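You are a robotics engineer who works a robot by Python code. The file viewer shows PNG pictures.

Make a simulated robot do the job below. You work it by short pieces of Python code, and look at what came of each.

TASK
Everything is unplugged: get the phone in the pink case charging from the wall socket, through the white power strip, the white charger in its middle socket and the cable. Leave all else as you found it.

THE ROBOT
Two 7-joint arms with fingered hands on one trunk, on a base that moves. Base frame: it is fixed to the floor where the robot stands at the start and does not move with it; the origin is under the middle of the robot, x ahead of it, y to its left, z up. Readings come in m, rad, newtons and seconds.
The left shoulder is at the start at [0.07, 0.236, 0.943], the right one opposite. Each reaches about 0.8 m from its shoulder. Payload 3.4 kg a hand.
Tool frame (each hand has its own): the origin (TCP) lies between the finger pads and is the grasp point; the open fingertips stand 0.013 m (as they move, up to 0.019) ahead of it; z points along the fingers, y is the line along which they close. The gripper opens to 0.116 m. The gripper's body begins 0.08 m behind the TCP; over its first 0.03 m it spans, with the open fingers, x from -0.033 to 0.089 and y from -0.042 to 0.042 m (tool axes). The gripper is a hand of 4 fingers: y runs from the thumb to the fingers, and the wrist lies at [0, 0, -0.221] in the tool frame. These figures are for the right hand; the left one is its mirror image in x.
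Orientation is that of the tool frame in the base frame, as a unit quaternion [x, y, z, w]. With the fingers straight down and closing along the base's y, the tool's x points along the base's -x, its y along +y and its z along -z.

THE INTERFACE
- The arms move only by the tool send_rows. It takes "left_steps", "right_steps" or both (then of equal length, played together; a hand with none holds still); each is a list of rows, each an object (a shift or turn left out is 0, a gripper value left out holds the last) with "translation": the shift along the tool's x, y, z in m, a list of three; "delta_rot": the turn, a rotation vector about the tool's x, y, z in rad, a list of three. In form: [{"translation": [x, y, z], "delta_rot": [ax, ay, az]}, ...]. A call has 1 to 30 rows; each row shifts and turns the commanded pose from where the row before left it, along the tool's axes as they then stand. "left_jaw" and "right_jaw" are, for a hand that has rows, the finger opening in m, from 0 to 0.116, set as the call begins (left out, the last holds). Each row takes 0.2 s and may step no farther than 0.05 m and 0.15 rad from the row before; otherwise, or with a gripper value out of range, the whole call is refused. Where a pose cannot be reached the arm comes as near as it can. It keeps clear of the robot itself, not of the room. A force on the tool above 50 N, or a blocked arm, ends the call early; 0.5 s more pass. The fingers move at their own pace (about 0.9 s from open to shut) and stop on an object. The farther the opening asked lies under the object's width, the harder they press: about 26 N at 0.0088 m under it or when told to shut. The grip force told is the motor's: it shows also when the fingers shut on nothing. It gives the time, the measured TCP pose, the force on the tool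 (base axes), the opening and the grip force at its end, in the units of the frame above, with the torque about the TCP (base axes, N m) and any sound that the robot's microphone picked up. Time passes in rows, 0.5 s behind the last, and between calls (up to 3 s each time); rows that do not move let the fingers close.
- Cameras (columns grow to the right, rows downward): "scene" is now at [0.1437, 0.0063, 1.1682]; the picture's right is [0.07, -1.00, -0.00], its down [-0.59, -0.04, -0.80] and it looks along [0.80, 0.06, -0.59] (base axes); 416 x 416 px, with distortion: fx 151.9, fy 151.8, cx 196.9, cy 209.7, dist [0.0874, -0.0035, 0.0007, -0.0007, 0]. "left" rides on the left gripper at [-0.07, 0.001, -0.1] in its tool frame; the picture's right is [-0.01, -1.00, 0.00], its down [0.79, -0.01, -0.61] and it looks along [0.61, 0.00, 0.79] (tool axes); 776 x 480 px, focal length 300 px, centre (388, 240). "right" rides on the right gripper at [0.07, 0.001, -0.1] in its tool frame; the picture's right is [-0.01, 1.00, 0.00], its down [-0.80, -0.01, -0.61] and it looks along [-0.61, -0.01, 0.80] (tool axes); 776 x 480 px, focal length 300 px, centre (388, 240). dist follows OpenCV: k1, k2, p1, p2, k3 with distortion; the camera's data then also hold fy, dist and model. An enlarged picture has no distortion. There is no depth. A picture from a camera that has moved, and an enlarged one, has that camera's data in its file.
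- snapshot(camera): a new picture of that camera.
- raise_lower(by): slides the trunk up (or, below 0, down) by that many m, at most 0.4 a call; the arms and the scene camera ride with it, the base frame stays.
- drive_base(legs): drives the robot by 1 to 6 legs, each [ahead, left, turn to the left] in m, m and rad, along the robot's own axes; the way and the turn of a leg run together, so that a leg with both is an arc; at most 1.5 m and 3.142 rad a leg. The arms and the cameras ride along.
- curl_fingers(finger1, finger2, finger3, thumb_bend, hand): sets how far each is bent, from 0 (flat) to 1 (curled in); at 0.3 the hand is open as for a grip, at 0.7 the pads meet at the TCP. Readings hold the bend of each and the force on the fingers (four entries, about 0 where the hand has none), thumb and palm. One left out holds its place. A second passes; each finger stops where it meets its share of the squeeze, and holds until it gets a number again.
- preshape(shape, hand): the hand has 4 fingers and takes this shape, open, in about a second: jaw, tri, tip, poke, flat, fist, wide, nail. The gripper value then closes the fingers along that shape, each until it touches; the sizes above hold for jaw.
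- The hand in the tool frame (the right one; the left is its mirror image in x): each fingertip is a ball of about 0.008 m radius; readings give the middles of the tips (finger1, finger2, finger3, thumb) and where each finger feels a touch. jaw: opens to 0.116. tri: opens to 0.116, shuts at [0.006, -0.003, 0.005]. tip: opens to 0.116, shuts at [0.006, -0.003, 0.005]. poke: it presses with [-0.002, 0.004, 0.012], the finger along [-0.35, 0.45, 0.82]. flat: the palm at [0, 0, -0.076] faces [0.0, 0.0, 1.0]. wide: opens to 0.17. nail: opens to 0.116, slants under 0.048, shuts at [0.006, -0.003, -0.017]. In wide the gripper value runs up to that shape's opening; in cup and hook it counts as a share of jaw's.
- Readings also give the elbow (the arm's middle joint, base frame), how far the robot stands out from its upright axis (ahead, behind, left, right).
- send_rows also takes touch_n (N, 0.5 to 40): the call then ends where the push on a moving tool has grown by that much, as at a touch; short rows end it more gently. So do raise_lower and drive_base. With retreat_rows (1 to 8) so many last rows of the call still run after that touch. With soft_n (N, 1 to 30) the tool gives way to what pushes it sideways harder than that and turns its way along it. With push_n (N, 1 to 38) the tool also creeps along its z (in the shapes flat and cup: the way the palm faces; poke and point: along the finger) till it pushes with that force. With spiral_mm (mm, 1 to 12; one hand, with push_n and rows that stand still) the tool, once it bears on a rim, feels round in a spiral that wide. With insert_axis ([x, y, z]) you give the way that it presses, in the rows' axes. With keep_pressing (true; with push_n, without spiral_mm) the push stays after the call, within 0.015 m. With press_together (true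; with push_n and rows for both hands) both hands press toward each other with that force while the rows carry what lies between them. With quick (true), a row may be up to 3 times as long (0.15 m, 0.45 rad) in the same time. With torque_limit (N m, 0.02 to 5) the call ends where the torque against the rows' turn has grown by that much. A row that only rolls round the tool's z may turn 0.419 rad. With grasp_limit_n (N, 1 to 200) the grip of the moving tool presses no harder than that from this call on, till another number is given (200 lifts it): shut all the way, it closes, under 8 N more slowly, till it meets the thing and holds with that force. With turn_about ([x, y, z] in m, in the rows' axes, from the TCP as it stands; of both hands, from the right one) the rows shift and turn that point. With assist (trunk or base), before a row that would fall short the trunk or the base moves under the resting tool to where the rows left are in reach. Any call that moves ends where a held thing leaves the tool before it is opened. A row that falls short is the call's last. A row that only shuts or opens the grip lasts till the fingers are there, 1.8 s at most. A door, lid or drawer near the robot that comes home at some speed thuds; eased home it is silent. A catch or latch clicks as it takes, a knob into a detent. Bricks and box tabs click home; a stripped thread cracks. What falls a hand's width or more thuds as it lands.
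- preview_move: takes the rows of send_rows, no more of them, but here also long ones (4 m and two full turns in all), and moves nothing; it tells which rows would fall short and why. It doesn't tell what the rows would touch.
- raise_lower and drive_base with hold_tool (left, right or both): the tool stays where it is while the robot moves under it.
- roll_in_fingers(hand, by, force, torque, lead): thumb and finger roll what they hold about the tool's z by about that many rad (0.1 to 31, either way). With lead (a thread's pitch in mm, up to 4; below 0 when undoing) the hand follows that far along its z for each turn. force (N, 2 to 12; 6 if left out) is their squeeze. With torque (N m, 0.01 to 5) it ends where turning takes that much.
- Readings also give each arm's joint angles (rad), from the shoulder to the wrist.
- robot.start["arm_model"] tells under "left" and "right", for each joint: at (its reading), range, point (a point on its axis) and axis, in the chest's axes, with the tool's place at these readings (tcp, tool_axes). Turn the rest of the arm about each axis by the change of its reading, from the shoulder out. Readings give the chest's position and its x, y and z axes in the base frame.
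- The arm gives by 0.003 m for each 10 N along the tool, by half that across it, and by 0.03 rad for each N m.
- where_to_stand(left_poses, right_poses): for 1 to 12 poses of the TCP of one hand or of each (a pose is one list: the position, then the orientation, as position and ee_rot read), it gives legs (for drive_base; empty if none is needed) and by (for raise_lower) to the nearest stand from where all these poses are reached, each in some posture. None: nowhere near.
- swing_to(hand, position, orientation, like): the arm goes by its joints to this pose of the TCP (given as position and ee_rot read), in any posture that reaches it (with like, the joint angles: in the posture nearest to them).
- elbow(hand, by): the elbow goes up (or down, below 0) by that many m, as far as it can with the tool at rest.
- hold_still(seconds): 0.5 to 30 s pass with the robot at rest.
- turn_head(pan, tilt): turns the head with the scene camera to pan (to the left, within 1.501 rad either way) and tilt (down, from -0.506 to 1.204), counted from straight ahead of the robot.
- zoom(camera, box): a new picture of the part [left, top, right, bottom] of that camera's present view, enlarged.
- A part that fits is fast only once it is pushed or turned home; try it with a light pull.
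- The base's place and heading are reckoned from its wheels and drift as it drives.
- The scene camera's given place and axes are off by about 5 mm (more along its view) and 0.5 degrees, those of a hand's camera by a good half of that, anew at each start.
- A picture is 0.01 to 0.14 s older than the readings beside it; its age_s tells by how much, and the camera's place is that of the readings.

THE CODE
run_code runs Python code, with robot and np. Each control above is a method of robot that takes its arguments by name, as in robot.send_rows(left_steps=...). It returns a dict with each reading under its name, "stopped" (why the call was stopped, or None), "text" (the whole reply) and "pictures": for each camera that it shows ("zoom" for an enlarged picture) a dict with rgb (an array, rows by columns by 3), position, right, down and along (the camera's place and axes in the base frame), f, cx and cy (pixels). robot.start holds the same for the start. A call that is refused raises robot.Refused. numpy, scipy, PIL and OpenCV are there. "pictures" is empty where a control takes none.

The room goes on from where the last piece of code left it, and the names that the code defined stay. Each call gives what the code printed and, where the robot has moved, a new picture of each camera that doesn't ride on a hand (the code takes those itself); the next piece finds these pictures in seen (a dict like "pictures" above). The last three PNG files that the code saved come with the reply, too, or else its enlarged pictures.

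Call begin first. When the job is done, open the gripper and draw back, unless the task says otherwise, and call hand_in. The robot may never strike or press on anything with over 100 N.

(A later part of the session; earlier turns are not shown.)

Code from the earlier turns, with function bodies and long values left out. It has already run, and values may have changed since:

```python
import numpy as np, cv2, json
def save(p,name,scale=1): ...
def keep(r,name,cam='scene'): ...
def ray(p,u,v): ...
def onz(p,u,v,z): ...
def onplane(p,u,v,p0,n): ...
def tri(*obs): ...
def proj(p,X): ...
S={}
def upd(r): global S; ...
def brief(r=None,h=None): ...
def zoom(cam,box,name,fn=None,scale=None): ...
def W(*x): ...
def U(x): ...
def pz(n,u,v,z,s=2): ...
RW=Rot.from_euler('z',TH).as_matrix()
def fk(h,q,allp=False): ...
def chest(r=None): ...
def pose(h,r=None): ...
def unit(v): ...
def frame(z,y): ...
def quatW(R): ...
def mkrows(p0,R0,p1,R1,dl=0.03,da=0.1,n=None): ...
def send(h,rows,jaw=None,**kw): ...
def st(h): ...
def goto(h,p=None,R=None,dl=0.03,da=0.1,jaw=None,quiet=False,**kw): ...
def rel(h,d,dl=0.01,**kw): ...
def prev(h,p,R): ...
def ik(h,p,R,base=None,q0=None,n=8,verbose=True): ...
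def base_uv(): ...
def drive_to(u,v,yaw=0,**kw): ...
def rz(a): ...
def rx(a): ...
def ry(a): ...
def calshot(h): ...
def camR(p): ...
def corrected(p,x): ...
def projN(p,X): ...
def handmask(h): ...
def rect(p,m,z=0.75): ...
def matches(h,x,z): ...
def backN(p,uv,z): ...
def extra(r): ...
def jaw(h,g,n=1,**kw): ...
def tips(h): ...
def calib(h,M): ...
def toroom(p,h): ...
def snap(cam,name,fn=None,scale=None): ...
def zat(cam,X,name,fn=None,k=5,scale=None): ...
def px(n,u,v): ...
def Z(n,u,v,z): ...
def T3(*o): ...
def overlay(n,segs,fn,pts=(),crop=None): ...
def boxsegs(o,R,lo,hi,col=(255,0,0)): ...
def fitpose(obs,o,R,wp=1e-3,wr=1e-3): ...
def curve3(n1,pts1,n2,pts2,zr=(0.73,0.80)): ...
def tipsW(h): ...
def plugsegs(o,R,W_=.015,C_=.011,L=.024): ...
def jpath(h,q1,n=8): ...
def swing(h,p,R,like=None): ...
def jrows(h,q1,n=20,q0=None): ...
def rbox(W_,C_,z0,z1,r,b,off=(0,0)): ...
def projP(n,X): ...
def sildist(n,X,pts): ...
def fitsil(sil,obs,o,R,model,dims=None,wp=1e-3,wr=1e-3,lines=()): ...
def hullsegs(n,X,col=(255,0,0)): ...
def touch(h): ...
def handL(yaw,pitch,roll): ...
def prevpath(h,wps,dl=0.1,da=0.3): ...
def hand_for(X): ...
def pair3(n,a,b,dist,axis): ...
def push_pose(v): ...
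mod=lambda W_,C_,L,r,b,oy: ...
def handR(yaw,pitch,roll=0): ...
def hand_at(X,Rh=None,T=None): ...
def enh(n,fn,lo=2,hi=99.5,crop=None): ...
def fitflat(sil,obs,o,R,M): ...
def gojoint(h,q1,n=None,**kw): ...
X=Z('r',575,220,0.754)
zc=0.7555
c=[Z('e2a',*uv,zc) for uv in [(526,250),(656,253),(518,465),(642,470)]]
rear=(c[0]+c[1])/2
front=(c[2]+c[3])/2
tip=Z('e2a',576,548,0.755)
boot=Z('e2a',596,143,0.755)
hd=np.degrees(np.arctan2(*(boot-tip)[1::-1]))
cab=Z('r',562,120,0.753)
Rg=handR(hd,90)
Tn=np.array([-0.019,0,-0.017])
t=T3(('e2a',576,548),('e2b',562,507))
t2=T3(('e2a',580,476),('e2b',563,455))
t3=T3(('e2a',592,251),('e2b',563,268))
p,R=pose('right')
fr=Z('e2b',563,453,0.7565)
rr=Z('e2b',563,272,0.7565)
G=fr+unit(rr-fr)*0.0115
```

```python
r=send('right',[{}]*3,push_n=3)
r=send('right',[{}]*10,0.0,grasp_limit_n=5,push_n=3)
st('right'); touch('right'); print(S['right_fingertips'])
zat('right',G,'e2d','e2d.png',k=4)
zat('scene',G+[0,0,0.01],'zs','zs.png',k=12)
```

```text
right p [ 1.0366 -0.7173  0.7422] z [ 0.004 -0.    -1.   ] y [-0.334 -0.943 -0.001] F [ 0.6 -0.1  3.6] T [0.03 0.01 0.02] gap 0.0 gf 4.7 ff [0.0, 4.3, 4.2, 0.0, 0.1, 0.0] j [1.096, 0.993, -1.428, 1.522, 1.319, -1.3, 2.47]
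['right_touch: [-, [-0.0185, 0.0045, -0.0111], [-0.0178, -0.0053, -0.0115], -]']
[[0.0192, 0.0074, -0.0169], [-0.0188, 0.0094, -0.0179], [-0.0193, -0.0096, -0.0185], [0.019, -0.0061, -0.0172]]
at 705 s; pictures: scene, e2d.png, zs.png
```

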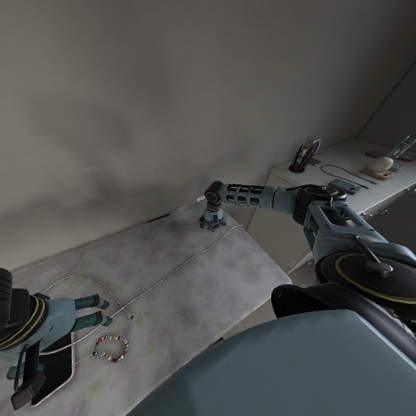

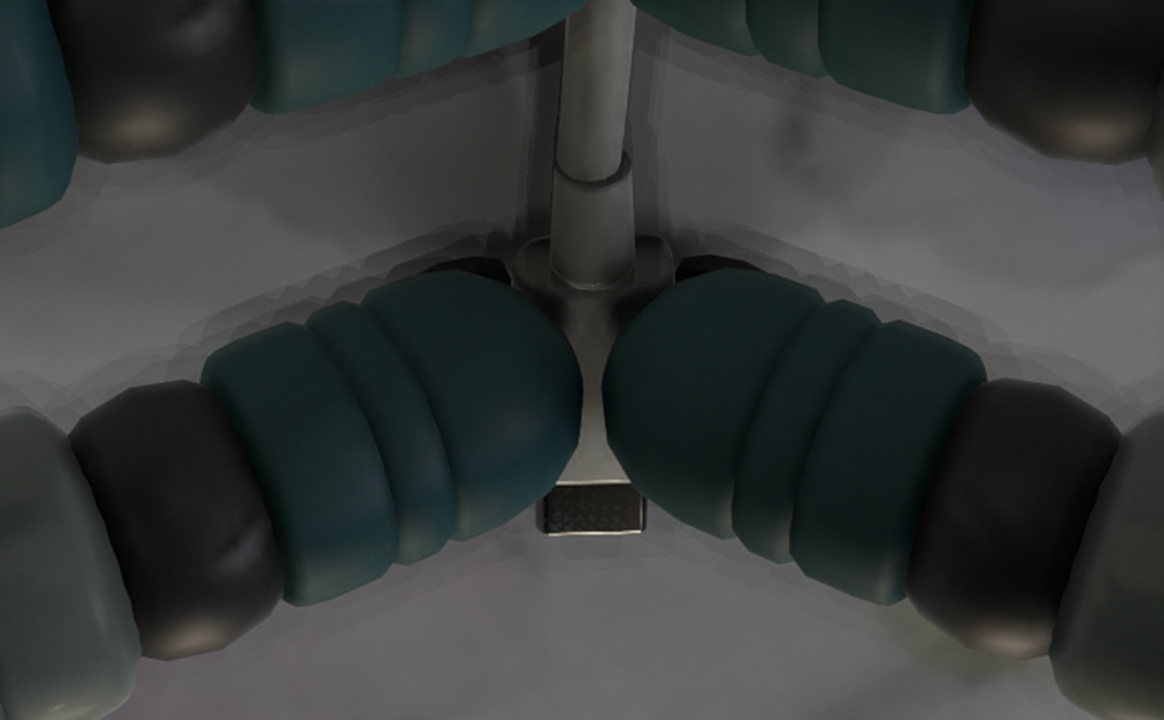

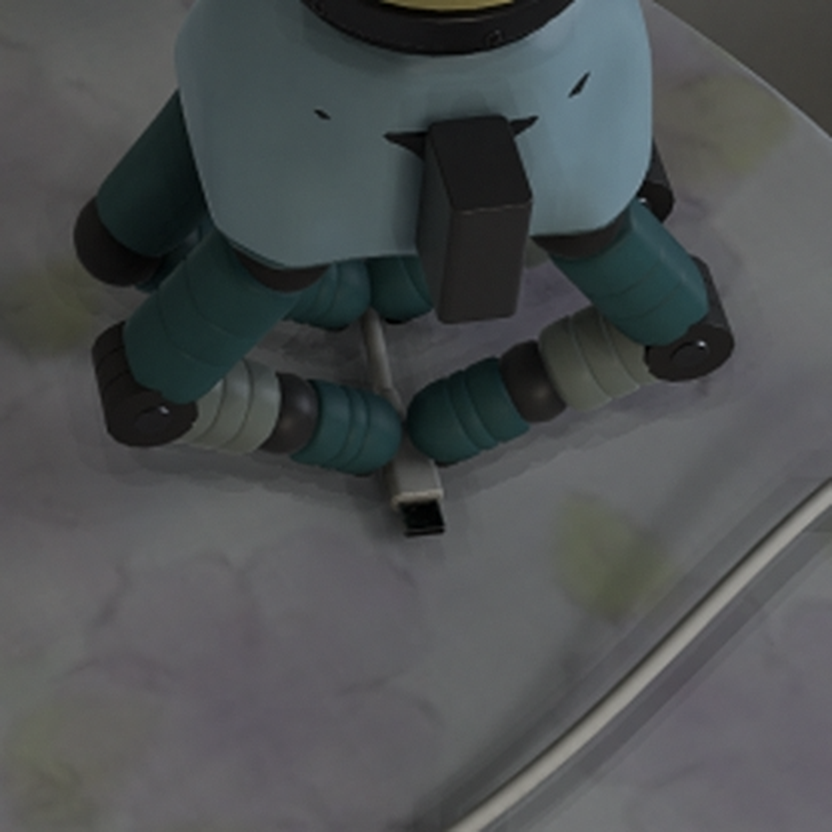

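```python
r=rel('right',(0,0,0.032),dl=0.008); touch('right')
p,R=pose('right')
zat('right',p+R@[-0.019,0,-0.011],'e2e','e2e.png',k=4)
r=jaw('right',0.0,5,grasp_limit_n=14); st('right'); touch('right'); print(S['right_fingertips'])
zat('right',p+R@[-0.019,0,-0.011],'e2f','e2f.png',k=4)
zat('scene',p+R@[-0.01,0,-0.011],'zs','zs.png',k=12)
```

```text
right p [ 1.0376 -0.7173  0.773 ] z [ 0.004  0.002 -1.   ] y [-0.336 -0.942 -0.003] F [ 0.3 -0.1 -0.9] T [ 0.01  0.01 -0.02] gap 0.0 gf 4.8 ff [0.0, 4.0, 4.1, 0.0, 0.0, 0.1] j [1.134, 1.026, -1.395, 1.576, 1.34, -1.367, 2.478]
['right_touch: [-, [-0.0176, 0.0047, -0.0113], [-0.0185, -0.0048, -0.0115], -]']
right p [ 1.0376 -0.7173  0.7726] z [ 0.002 -0.    -1.   ] y [-0.334 -0.943 -0.001] F [-0.1 -0.7  0. ] T [0.02 0.01 0.  ] gap 0.0 gf 13.7 ff [0.0, 10.1, 10.6, 0.2, 0.0, 0.0] j [1.133, 1.025, -1.396, 1.574, 1.34, -1.368, 2.478]
['right_touch: [-, [-0.0197, 0.005, -0.01], [-0.018, -0.0052, -0.0099], -]']
[[0.0192, 0.0074, -0.0169], [-0.0192, 0.0083, -0.0178], [-0.0197, -0.0077, -0.0185], [0.019, -0.0061, -0.0172]]
at 708 s; pictures: scene, e2e.png, e2f.png, zs.png
```

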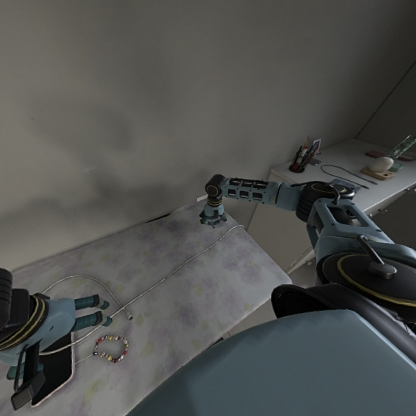

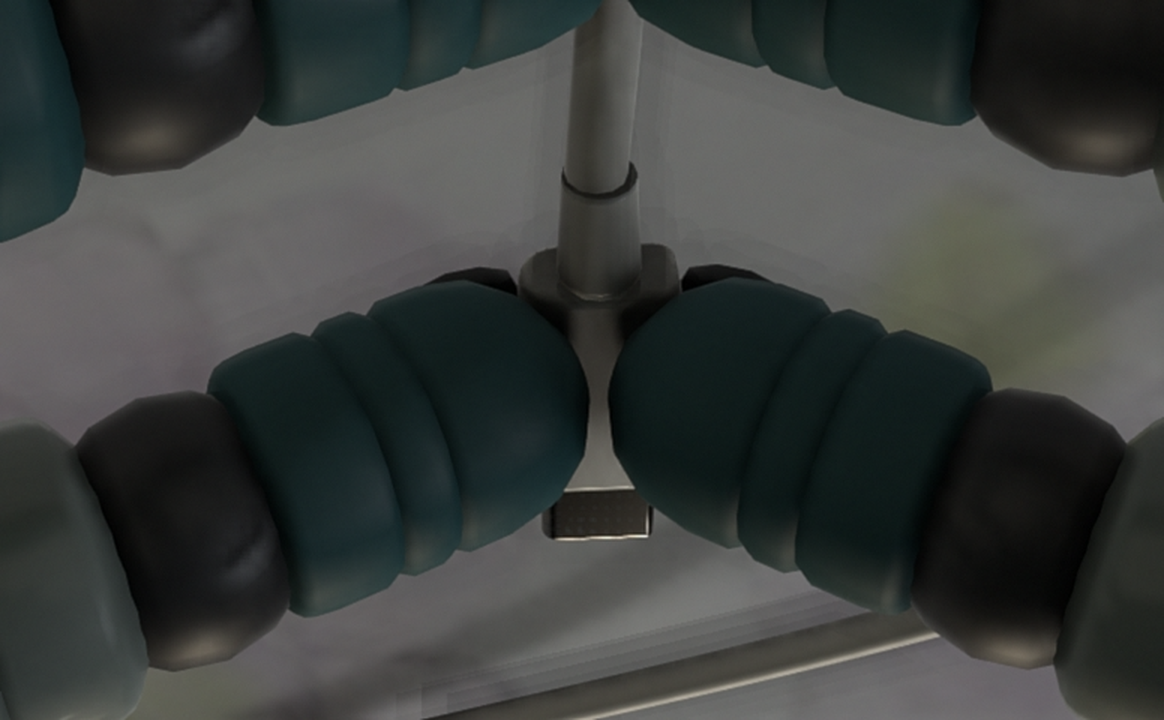

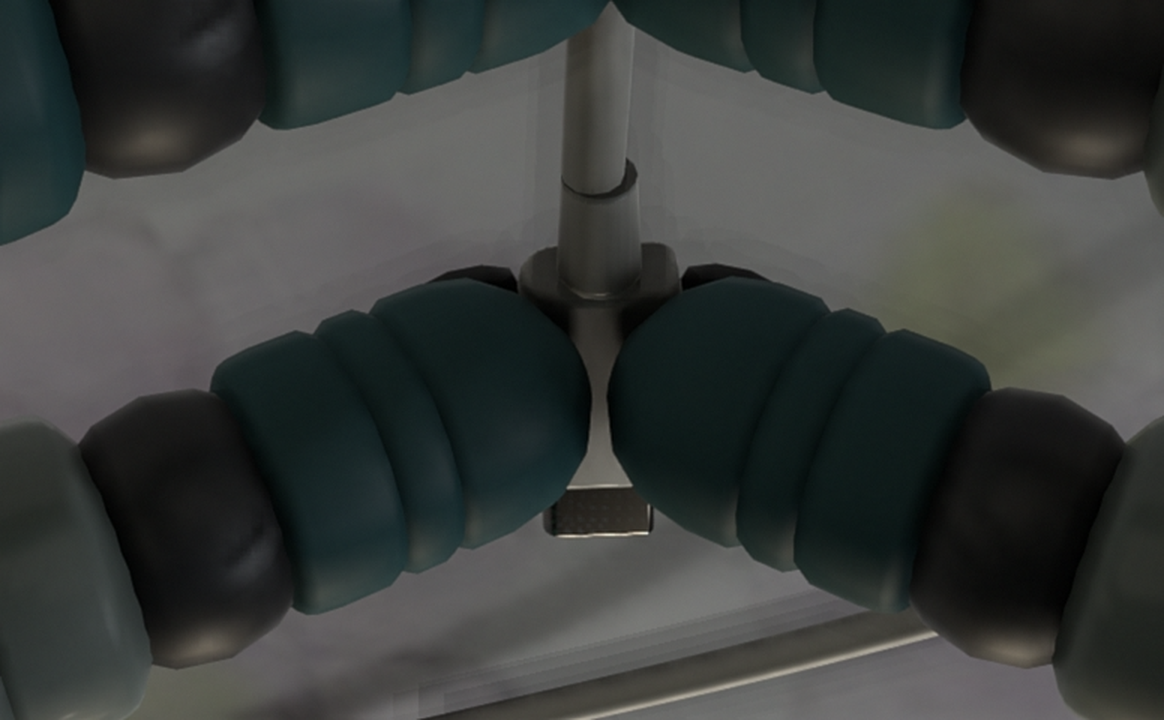

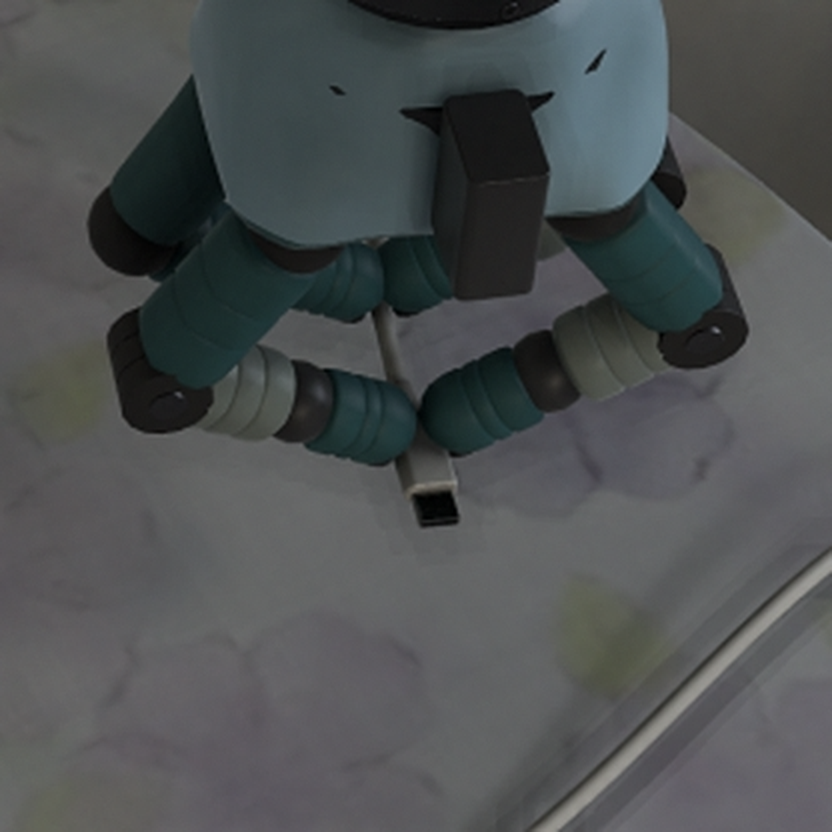

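```python
p,R=pose('right')
goto('right',p+[-0.02,0.02,0.09],R,dl=0.012); touch('right')
TI=np.array([0.9725,0.130,0.861])
for base in [(0.42,-0.02,0.45,1.13),(0.42,-0.02,0.45,1.05),(0.45,-0.04,0.4,1.1),(0.45,-0.04,0.6,1.1),(0.38,0.05,0.4,1.1),(0.35,0.1,0.3,1.1),(0.35,0.15,0.2,1.1),(0.35,0.2,0.0,1.1),(0.4,0.05,0.6,1.08)]:
    print(base); ik('right',TI,handR(-6,0),base=base,q0=np.array([0.23,0.03,-0.73,1.48,1.77,1.33,-0.07]),n=1)
snap('right','r','r.png'); snap('scene','s','s.png')
```

```text
right p [ 1.0171 -0.6972  0.8633] z [ 0.002 -0.    -1.   ] y [-0.335 -0.942 -0.001] F [0.5 0.3 0.1] T [ 0.04 -0.04 -0.02] gap 0.0 gf 14.4 ff [0.0, 10.6, 11.0, 0.0, 0.0, 0.0] j [1.243, 1.101, -1.295, 1.784, 1.419, -1.58, 2.585]
   err [-0.0005  0.0001  0.0007] [ 0.     0.    -0.002]
['right_touch: [-, [-0.0195, 0.0049, -0.0098], [-0.0193, -0.0045, -0.01], -]']
(0.42, -0.02, 0.45, 1.13)
  margin 0.38 [ 0.29 -0.02 -0.83  1.41  1.78  1.38 -0.05] elbow [ 0.66 -0.14  0.87]
(0.42, -0.02, 0.45, 1.05)
  margin 0.37 [ 0.32 -0.03 -0.8   1.63  1.84  1.41 -0.3 ] elbow [ 0.67 -0.13  0.8 ]
(0.45, -0.04, 0.4, 1.1)
  margin 0.30 [ 0.33 -0.1  -0.94  1.41  1.8   1.46 -0.12] elbow [ 0.68 -0.14  0.85]
(0.45, -0.04, 0.6, 1.1)
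  margin 0.39 [ 0.16 -0.01 -0.73  1.62  1.69  1.45 -0.18] elbow [ 0.68 -0.14  0.83]
(0.38, 0.05, 0.4, 1.1)
  margin 0.49 [ 0.22  0.09 -0.69  1.63  1.85  1.22 -0.18] elbow [ 0.61 -0.12  0.84]
(0.35, 0.1, 0.3, 1.1)
  margin 0.53 [ 0.26  0.13 -0.67  1.6   1.92  1.09 -0.17] elbow [ 0.58 -0.1   0.84]
(0.35, 0.15, 0.2, 1.1)
  margin 0.56 [ 0.24  0.16 -0.67  1.64  1.95  0.99 -0.19] elbow [ 0.55 -0.08  0.84]
(0.35, 0.2, 0.0, 1.1)
  margin 0.54 [ 0.34  0.14 -0.78  1.55  2.01  0.89 -0.16] elbow [ 0.53 -0.05  0.85]
(0.4, 0.05, 0.6, 1.08)
  margin 0.55 [-0.02  0.15 -0.49  1.92  1.79  1.25 -0.29] elbow [ 0.62 -0.12  0.81]
at 711 s; pictures: scene, r.png, s.png
```

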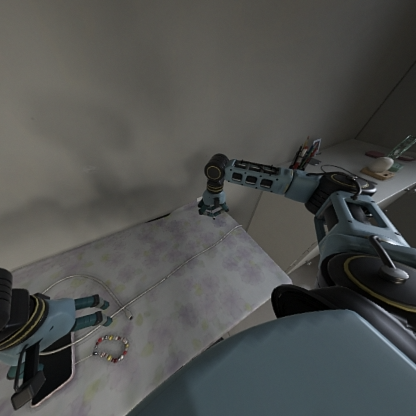

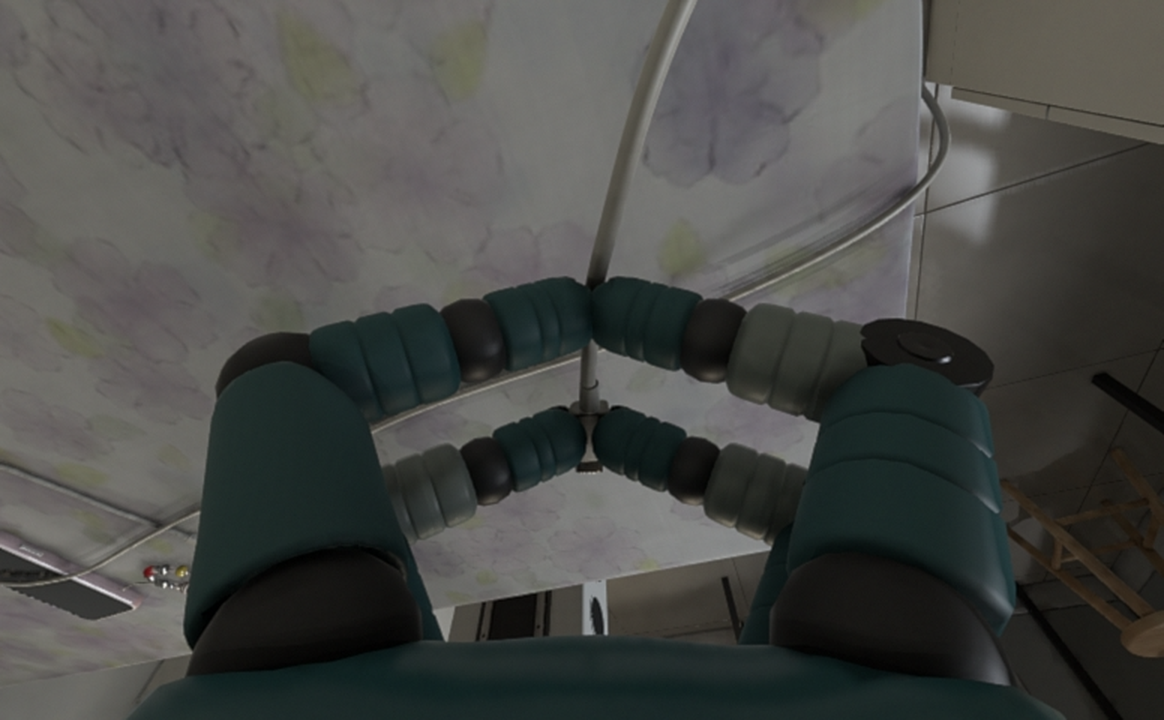

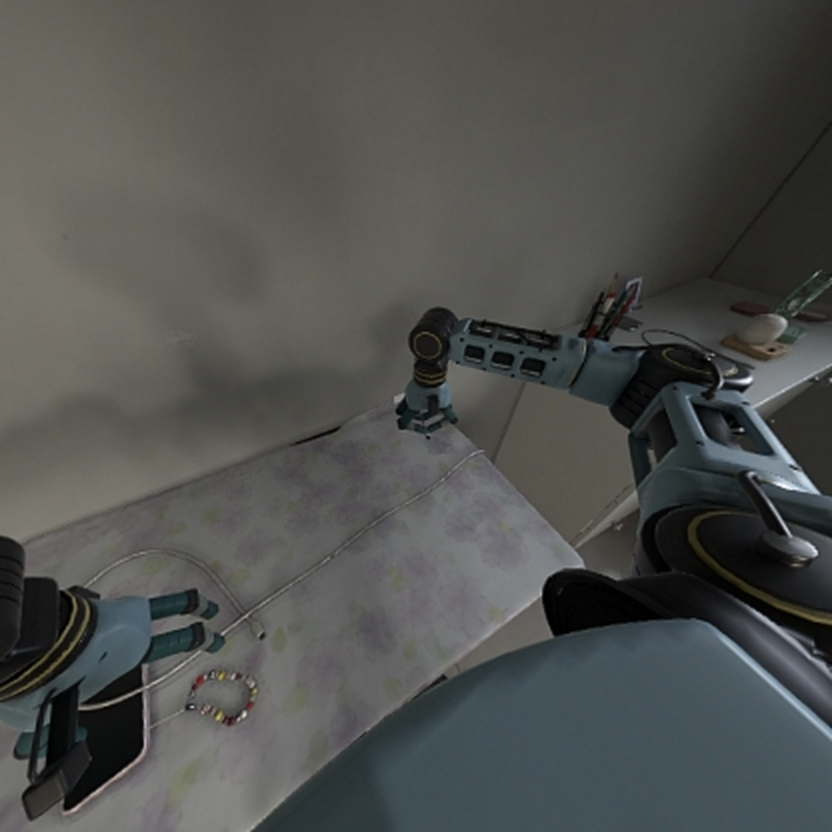

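```python
def plugshot(name,fn,k=4):
    p,R=pose('right'); return zat('right',p+R@[-0.019,0,-0.011],name,fn,k=k)
Rc=handR(5,35)
sol=ik('right',np.array([1.05,-0.48,0.90]),Rc,n=1)
prevpath('right',[(np.array([1.02,-0.58,0.88]),handR(0,70)),(np.array([1.05,-0.48,0.90]),Rc)])
goto('right',np.array([1.02,-0.58,0.88]),handR(0,70),dl=0.012,da=0.05); touch('right')
plugshot('pa','pa.png'); snap('scene','s','s.png')
```

```text
margin 0.28 [ 0.12  0.13 -0.56  2.23 -0.27 -1.41  2.04] elbow [ 0.67 -0.65  0.86]
5 every row is in reach
right p [ 1.0192 -0.5815  0.8797] z [ 0.345  0.009 -0.938] y [ 0.   -1.   -0.01] F [ 1.3  0.1 -0.6] T [ 0.01  0.03 -0.01] gap 0.0 gf 13.5 ff [0.0, 10.8, 11.4, 0.0, 0.0, 0.0] j [1.272, 0.983, -1.367, 2.119, 1.089, -1.459, 2.71]
   err [-0.0008 -0.0015 -0.0003] [ 0.01  -0.003  0.   ]
['right_touch: [-, [-0.0201, 0.0051, -0.0103], [-0.0189, -0.0047, -0.0107], -]']
at 714 s; pictures: scene, pa.png, s.png
```

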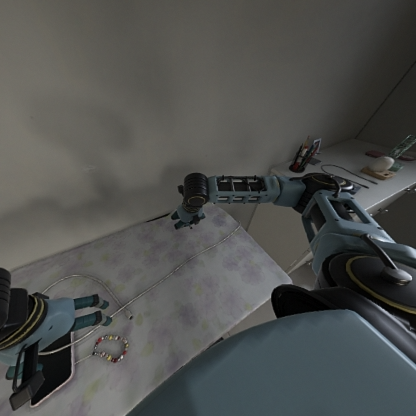

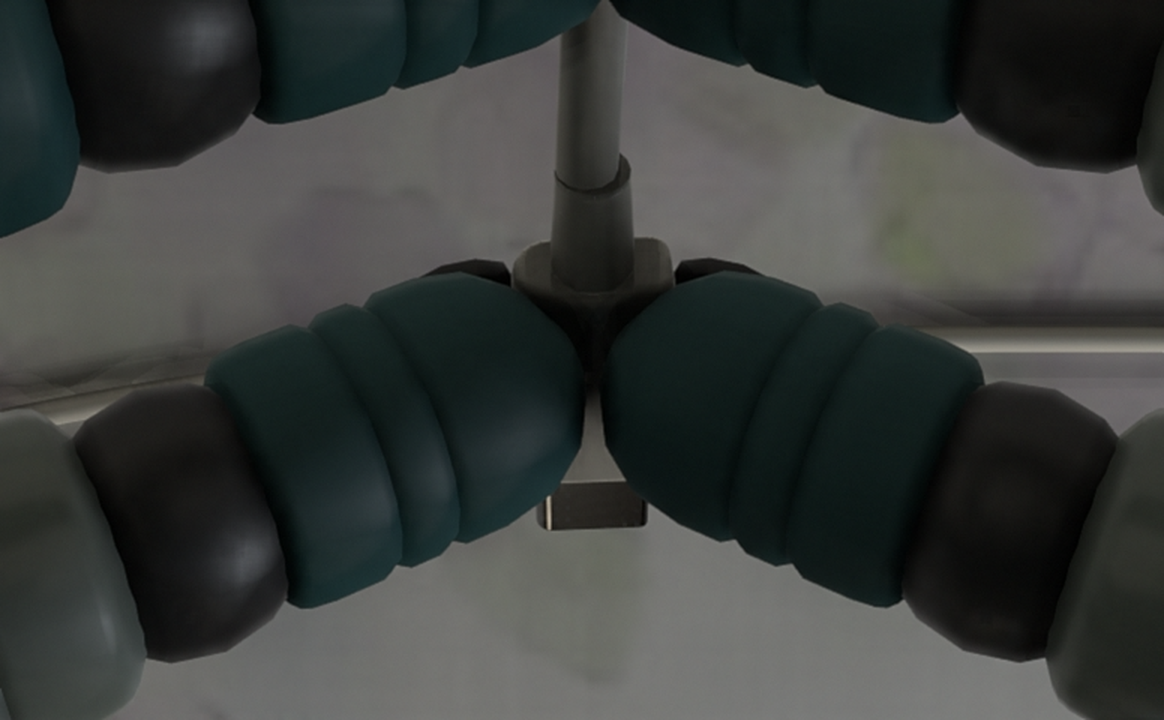

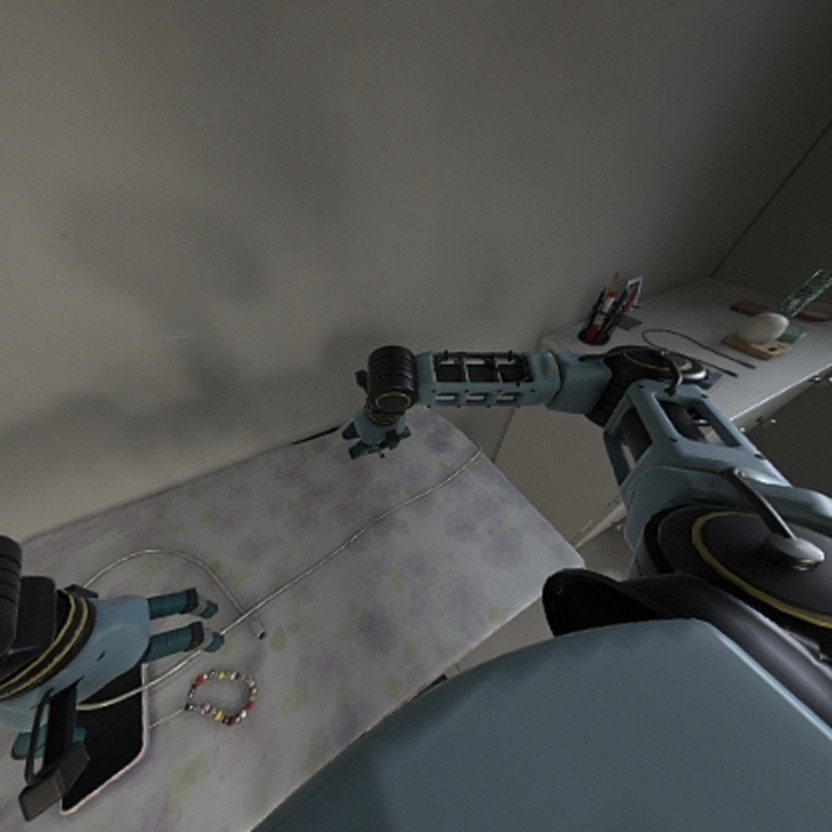

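```python
drive_to(0.385,-0.40,0.013,hold_tool='right'); st('right')
solI=ik('right',TI+[0,0,0.05],handR(-6,0),base=(0.38,0.05,0.4,1.126),q0=np.array([0.23,0.03,-0.73,1.48,1.77,1.33,-0.07]),n=1)
qI=solI[0][1]
jpath('right',qI,10)
c,C=chest(); C=RW.T@C
q0=np.array(S['right_joint angles'])
for t in np.linspace(0,1,6):
    pp_,RR=fk('right',q0+(qI-q0)*t); print((C@RR)[:,0].round(2),(C@RR)[:,2].round(2))
rows=jrows('right',qI,28)
print(robot.preview_move(right_steps=rows)['text'])
```

```text
base [ 0.3853 -0.403   0.015   1.1243]
right p [ 1.019  -0.5822  0.8791] z [ 0.346  0.004 -0.938] y [ 0.001 -1.    -0.003] F [ 1.   0.2 -0.3] T [-0.    0.02 -0.03] gap 0.0 gf 13.5 ff [0.0, 10.8, 11.4, 0.0, 0.0, 0.0] j [1.368, 0.607, -1.377, 1.36, 1.15, -1.347, 2.337]
  margin 0.49 [ 0.23  0.09 -0.68  1.7   1.88  1.23 -0.26] elbow [ 0.61 -0.11  0.86]
tcp [ 1.02 -0.58  0.88] cam [ 1.06 -0.58  1.  ] wrist [ 0.94 -0.58  1.09] elbow [ 0.7  -0.77  1.08]
tcp [ 1.01 -0.48  0.87] cam [ 1.04 -0.49  0.99] wrist [ 0.93 -0.55  1.06] elbow [ 0.7  -0.75  1.05]
tcp [ 1.   -0.4   0.88] cam [ 1.02 -0.43  1.  ] wrist [ 0.91 -0.53  1.03] elbow [ 0.7  -0.74  1.03]
tcp [ 0.99 -0.33  0.91] cam [ 0.98 -0.39  1.02] wrist [ 0.9  -0.51  1.01] elbow [ 0.69 -0.73  1.  ]
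tcp [ 0.98 -0.29  0.95] cam [ 0.96 -0.38  1.04] wrist [ 0.88 -0.49  0.99] elbow [ 0.68 -0.72  0.97]
tcp [ 0.98 -0.29  0.99] cam [ 0.93 -0.38  1.06] wrist [ 0.86 -0.47  0.97] elbow [ 0.66 -0.7   0.95]
tcp [ 0.99 -0.31  1.02] cam [ 0.91 -0.4   1.07] wrist [ 0.84 -0.46  0.96] elbow [ 0.64 -0.69  0.93]
tcp [ 1.   -0.36  1.03] cam [ 0.9  -0.42  1.06] wrist [ 0.82 -0.45  0.94] elbow [ 0.62 -0.68  0.91]
tcp [ 1.01 -0.42  1.01] cam [ 0.89 -0.45  1.05] wrist [ 0.81 -0.45  0.93] elbow [ 0.6  -0.67  0.89]
tcp [ 1.   -0.49  0.97] cam [ 0.89 -0.48  1.02] wrist [ 0.79 -0.44  0.92] elbow [ 0.57 -0.65  0.87]
tcp [ 0.97 -0.55  0.91] cam [ 0.88 -0.5   0.99] wrist [ 0.77 -0.45  0.91] elbow [ 0.54 -0.64  0.86]
[0.94 0.   0.35] [ 0.35  0.   -0.94]
[0.68 0.31 0.66] [ 0.4   0.59 -0.7 ]
[0.27 0.05 0.96] [ 0.47  0.87 -0.18]
[-0.13 -0.28  0.95] [0.69 0.67 0.29]
[-0.33 -0.22  0.92] [0.93 0.12 0.36]
[0. 0. 1.] [ 0.88 -0.47 -0.  ]
every row is in reach
right fingertips at the last pose, as now bent (base frame): [[0.828, -0.721, 0.926], [0.827, -0.721, 0.888], [0.837, -0.709, 0.888], [0.837, -0.711, 0.926]]
at 718 s; pictures: scene
```

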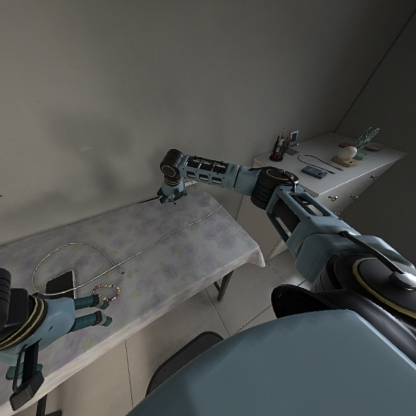

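```python
prevpath('right',[(np.array([1.03,-0.52,0.89]),handR(15,35)),(np.array([1.03,-0.47,0.92]),handR(15,0)),(np.array([1.0,-0.50,0.92]),handR(-28,0))],dl=0.03,da=0.1)
prevpath('right',[(np.array([1.03,-0.52,0.89]),handR(0,35)),(np.array([1.03,-0.47,0.92]),handR(0,0)),(np.array([1.0,-0.50,0.92]),handR(-28,0))],dl=0.03,da=0.1)
goto('right',np.array([1.03,-0.52,0.89]),handR(15,35),dl=0.012,da=0.05); touch('right')
goto('right',np.array([1.03,-0.47,0.92]),handR(15,0),dl=0.012,da=0.05); touch('right')
plugshot('pa','pa.png'); snap('scene','s','s.png'); snap('right','r','r.png')
```

```text
22 every row is in reach
19 every row is in reach
right p [ 1.0301 -0.5177  0.8905] z [ 0.79   0.213 -0.575] y [ 0.26  -0.966 -0.002] F [0.7 0.  0. ] T [-0.    0.01 -0.02] gap 0.0 gf 14.0 ff [0.1, 11.0, 11.9, 0.0, 0.0, 0.0] j [1.178, 0.763, -1.414, 1.752, 0.475, -0.866, 2.63]
   err [0.0001 0.0023 0.0005] [0.001 0.002 0.001]
['right_touch: [-, [-0.0198, 0.0055, -0.01], [-0.019, -0.0053, -0.0109], -]']
right p [ 1.0288 -0.4705  0.9202] z [0.966 0.258 0.001] y [ 0.258 -0.966  0.001] F [ 0.7 -0.6 -0.1] T [-0.01 -0.01  0.01] gap 0.0 gf 13.9 ff [0.0, 10.3, 10.1, 0.1, 0.0, 0.1] j [0.492, 0.48, -0.866, 1.705, -0.745, -0.586, 2.96]
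   err [-0.0012 -0.0005  0.0002] [-0.001 -0.002 -0.   ]
['right_touch: [-, [-0.0191, 0.0052, -0.0105], [-0.018, -0.0036, -0.011], -]']
at 724 s; pictures: scene, pa.png, s.png, r.png
```

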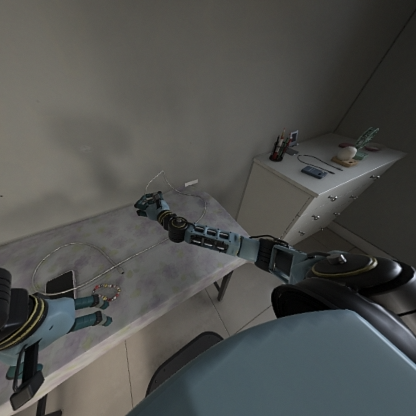

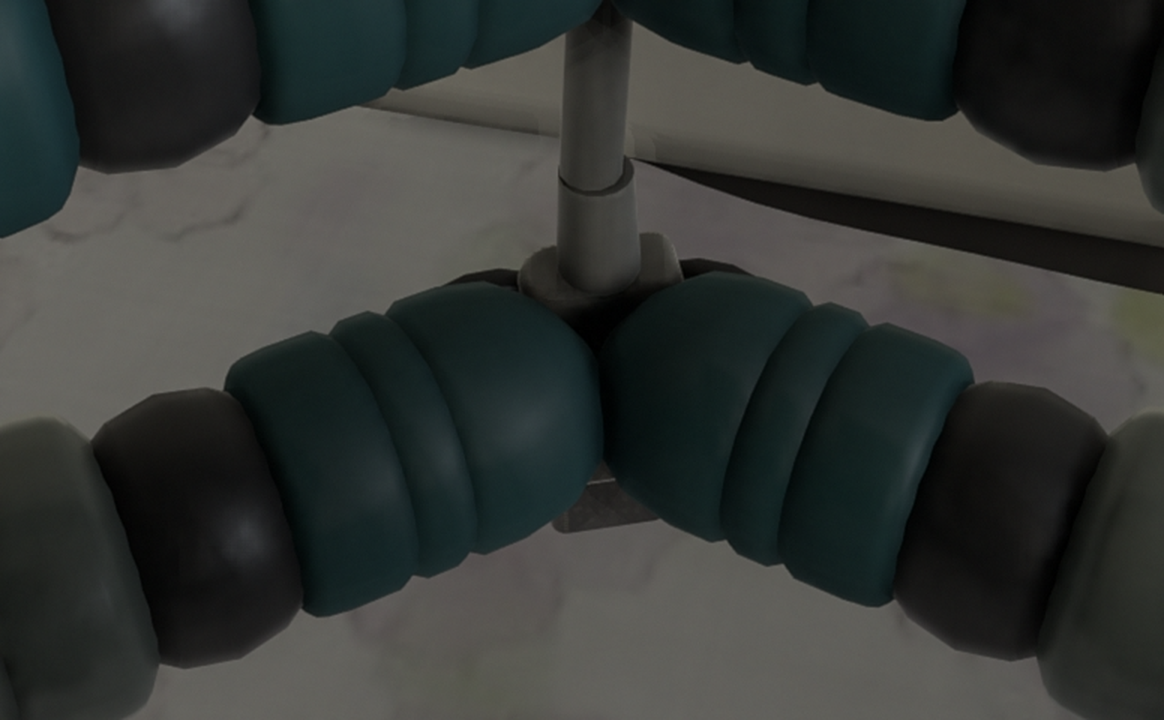

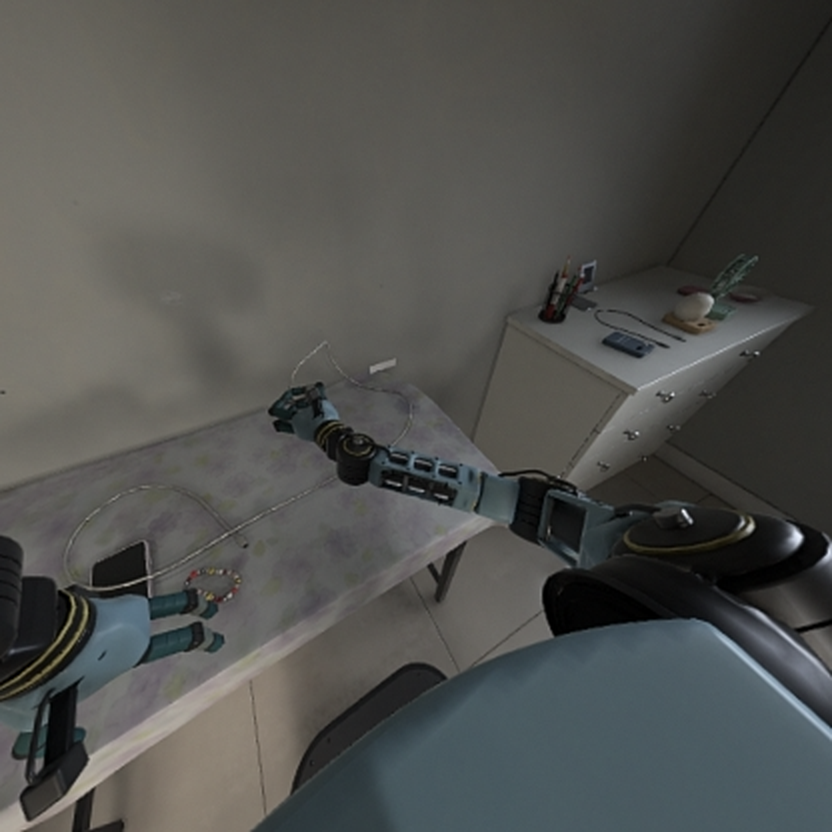

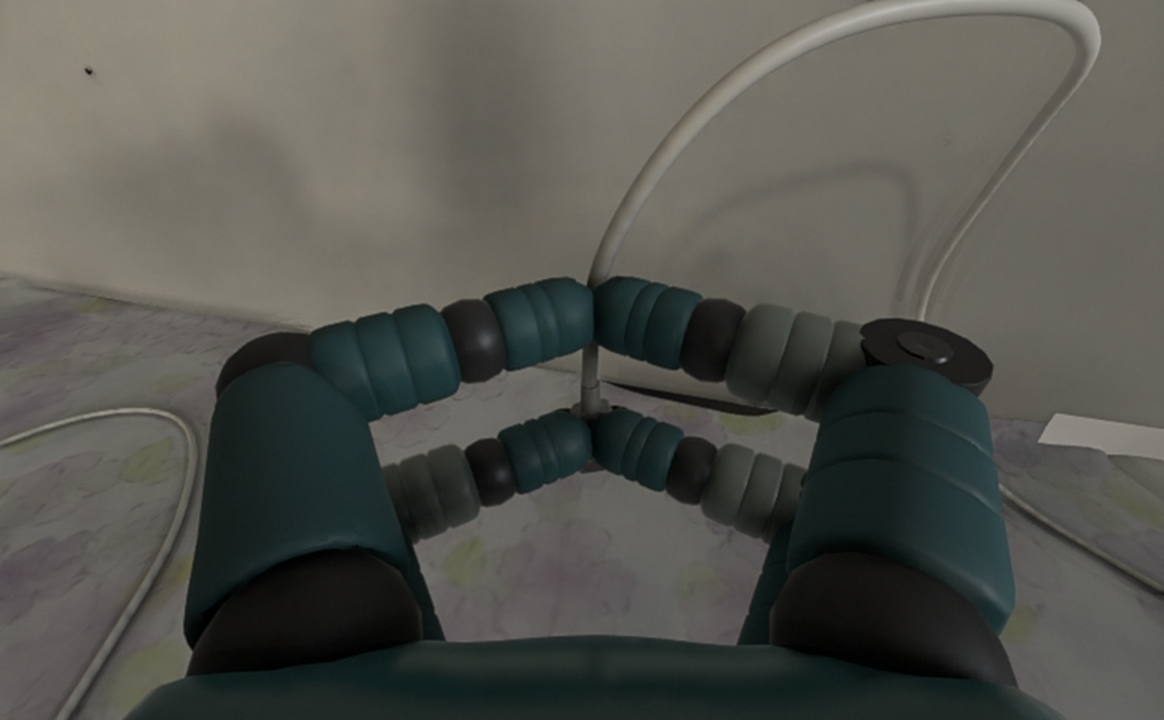

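```python
upd(robot.hold_still(seconds=3.0)); st('right'); touch('right'); print(S['right_fingertips'])
p,R=pose('right')
plugshot('pb','pb.png',k=6)
zat('scene',p+R@[-0.01,0,-0.011],'zs','zs.png',k=14)
print(pose('left'))
```

```text
right p [ 1.029  -0.4705  0.9204] z [0.967 0.253 0.001] y [ 0.253 -0.967  0.004] F [ 0.5  0.1 -0.5] T [-0.01 -0.02 -0.01] gap 0.0 gf 13.8 ff [0.1, 10.2, 10.2, 0.1, 0.0, 0.0] j [0.492, 0.478, -0.866, 1.705, -0.749, -0.588, 2.958]
['right_touch: [-, [-0.019, 0.0051, -0.0101], [-0.0181, -0.0038, -0.0107], -]']
[[0.0192, 0.0074, -0.0169], [-0.0192, 0.0083, -0.0178], [-0.0191, -0.0072, -0.0191], [0.0188, -0.0058, -0.0179]]
(array([ 0.6824, -0.2337,  0.9028]), array([[ 0.9959,  0.0899,  0.0037],
       [ 0.0899, -0.996 ,  0.0025],
       [ 0.0039, -0.0022, -1.    ]]))
at 727 s; pictures: scene, pb.png, zs.png
```

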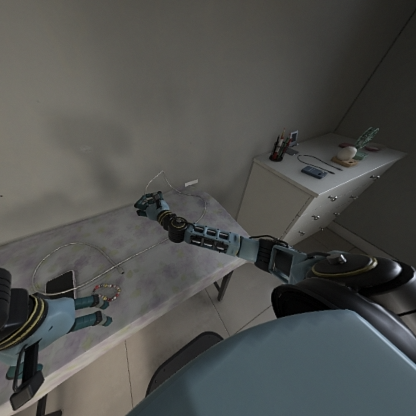

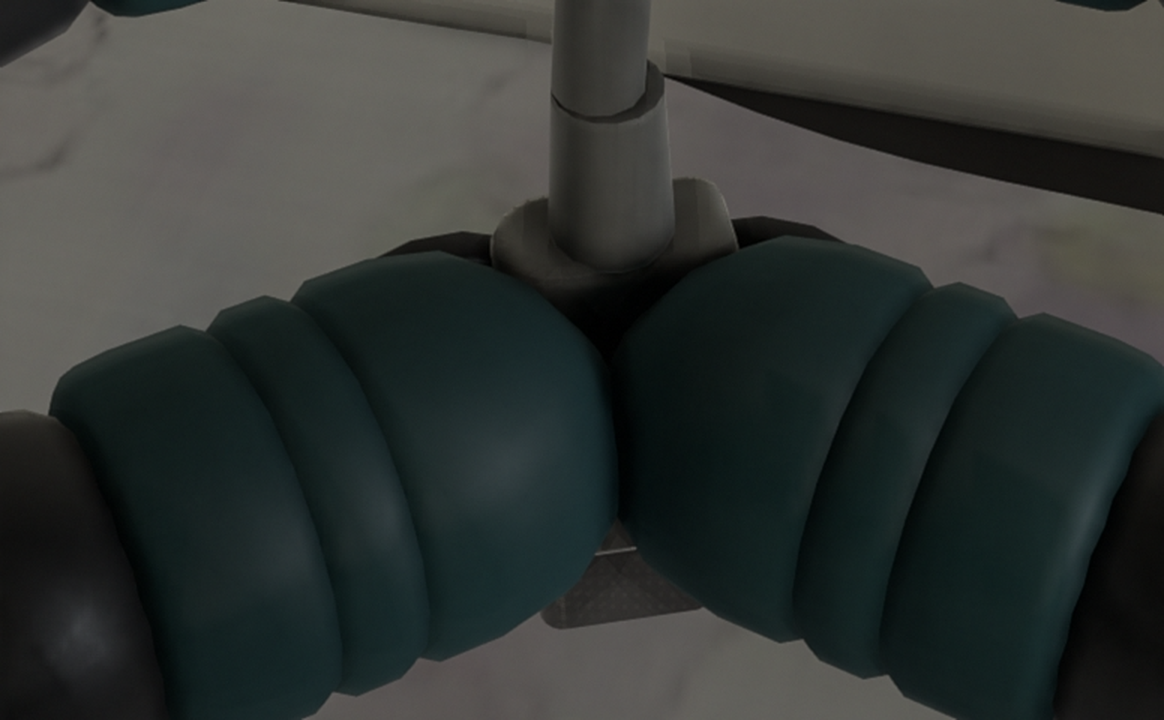

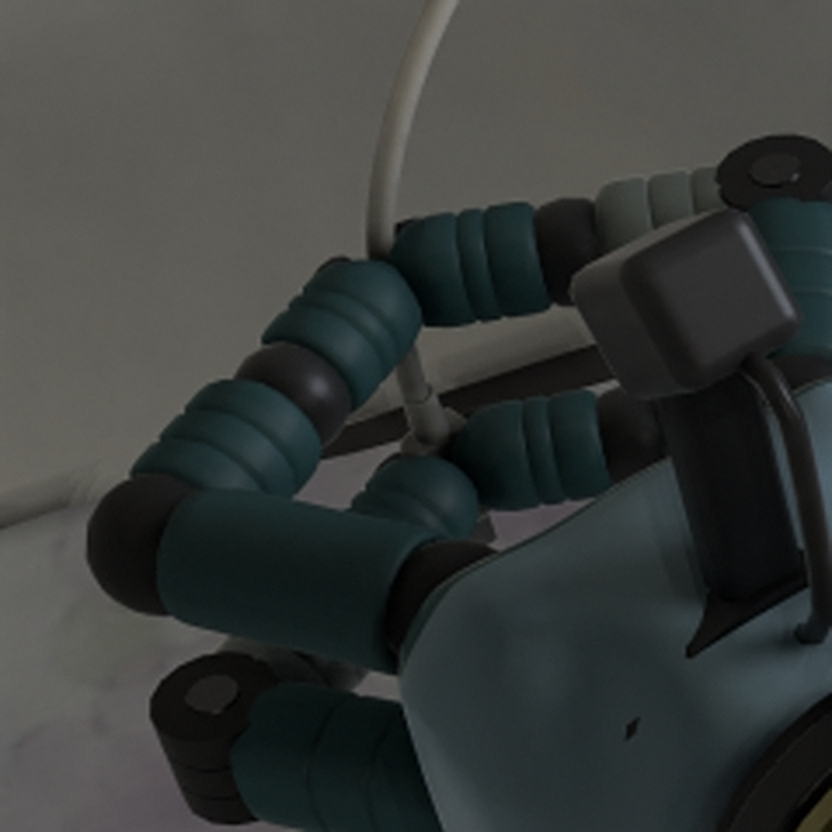

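```python
drive_to(0.385,-0.25,0.015,hold_tool='right'); st('right'); touch('right'); print(U(S['right_elbow']))
p,R=pose('right'); w=p-0.221*R[:,2]; print('forearm',unit(w-U(S['right_elbow'])))
drive_to(0.385,-0.17,0.015,hold_tool='right'); st('right'); touch('right'); print(U(S['right_elbow']))
p,R=pose('right'); w=p-0.221*R[:,2]; print('forearm',unit(w-U(S['right_elbow'])))
plugshot('pb','pb.png',k=6)
```

```text
base [ 0.386 -0.247  0.014  1.125]
right p [ 1.0282 -0.4672  0.9175] z [0.966 0.257 0.001] y [ 0.257 -0.966  0.003] F [-0.   1.1 -1.6] T [0.01 0.02 0.  ] gap 0.0 gf 14.3 ff [0.1, 10.8, 10.5, 0.1, 0.1, 0.0] j [0.262, 0.757, -0.52, 1.765, -0.688, -0.265, 3.03]
['right_touch: [-, [-0.0181, 0.0049, -0.0097], [-0.0176, -0.0041, -0.0122], -]']
[ 0.538  -0.6585  0.9313]
forearm [ 0.8983  0.4369 -0.0457]
base [ 0.3859 -0.1723  0.012   1.1242]
right p [ 1.0293 -0.4684  0.9195] z [0.966 0.257 0.003] y [ 0.257 -0.966  0.003] F [-0.7 -0.4 -0.6] T [0.02 0.04 0.  ] gap 0.0 gf 13.9 ff [0.1, 11.0, 10.7, 0.0, 0.0, 0.0] j [0.154, 0.808, -0.305, 1.684, -0.646, -0.047, 3.028]
['right_touch: [-, [-0.0185, 0.0047, -0.0105], [-0.0183, -0.0037, -0.0116], -]']
[ 0.5179 -0.5986  0.9373]
forearm [ 0.9692  0.2388 -0.0599]
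at 733 s; pictures: scene, pb.png
```

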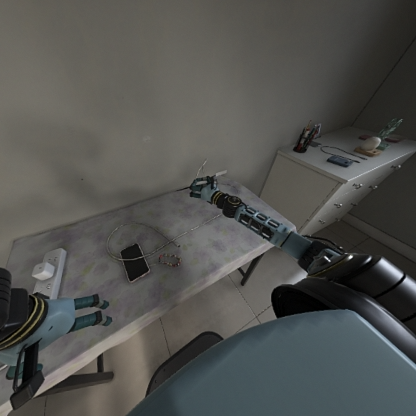

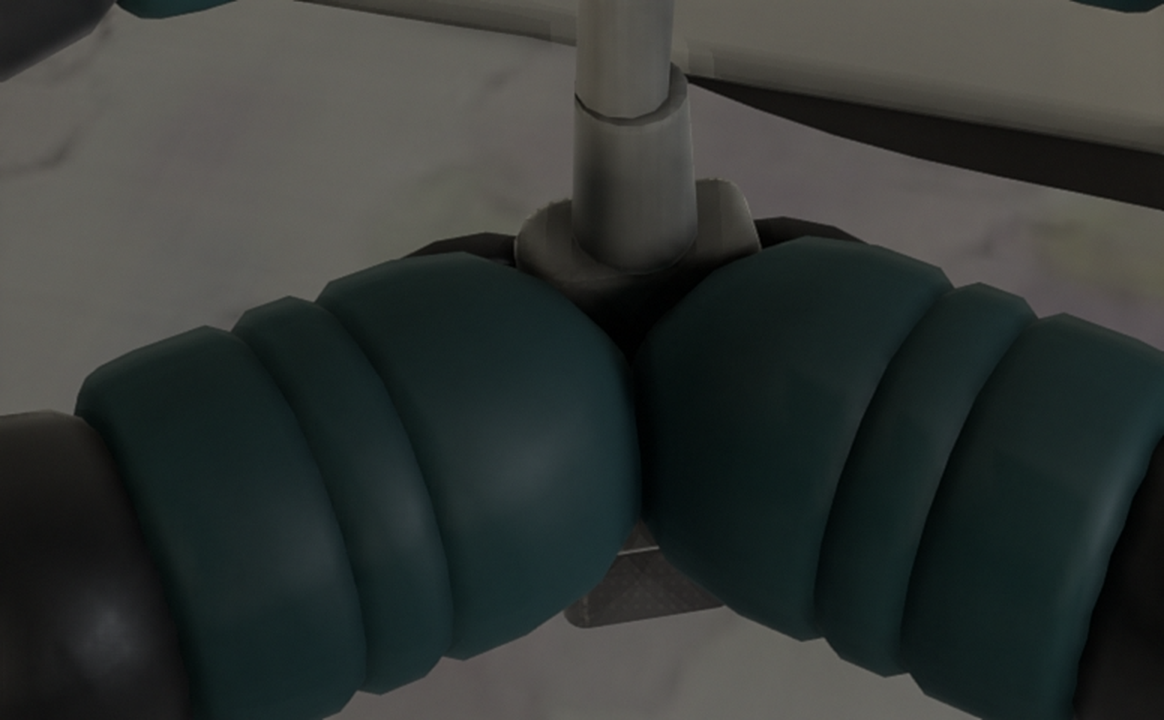

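```python
q=np.array(S['right_joint angles']); like=q.copy(); like[4]+=2.9; like[6]-=2.9; like[5]=0.04
try:
    r=upd(robot.swing_to(hand='right',position=list(map(float,S['right_position'])),orientation=list(map(float,S['right_ee_rot'])),like=like.tolist())); extra(r)
except robot.Refused as e: print('REF',e)
st('right'); touch('right')
plugshot('pb','pb.png',k=6)
```

```text
right p [ 1.0297 -0.468   0.9198] z [0.966 0.26  0.   ] y [ 0.26  -0.966  0.   ] F [-0.1  0.8  0. ] T [ 0.01 -0.01  0.  ] gap 0.0 gf 13.8 ff [0.0, 11.0, 10.8, 0.0, 0.0, 0.1] j [0.161, 0.824, -0.316, 1.688, -0.632, -0.052, 3.03]
['right_touch: [-, [-0.0181, 0.0052, -0.0097], [-0.018, -0.0041, -0.0127], -]']
at 738 s; pictures: scene, pb.png
```

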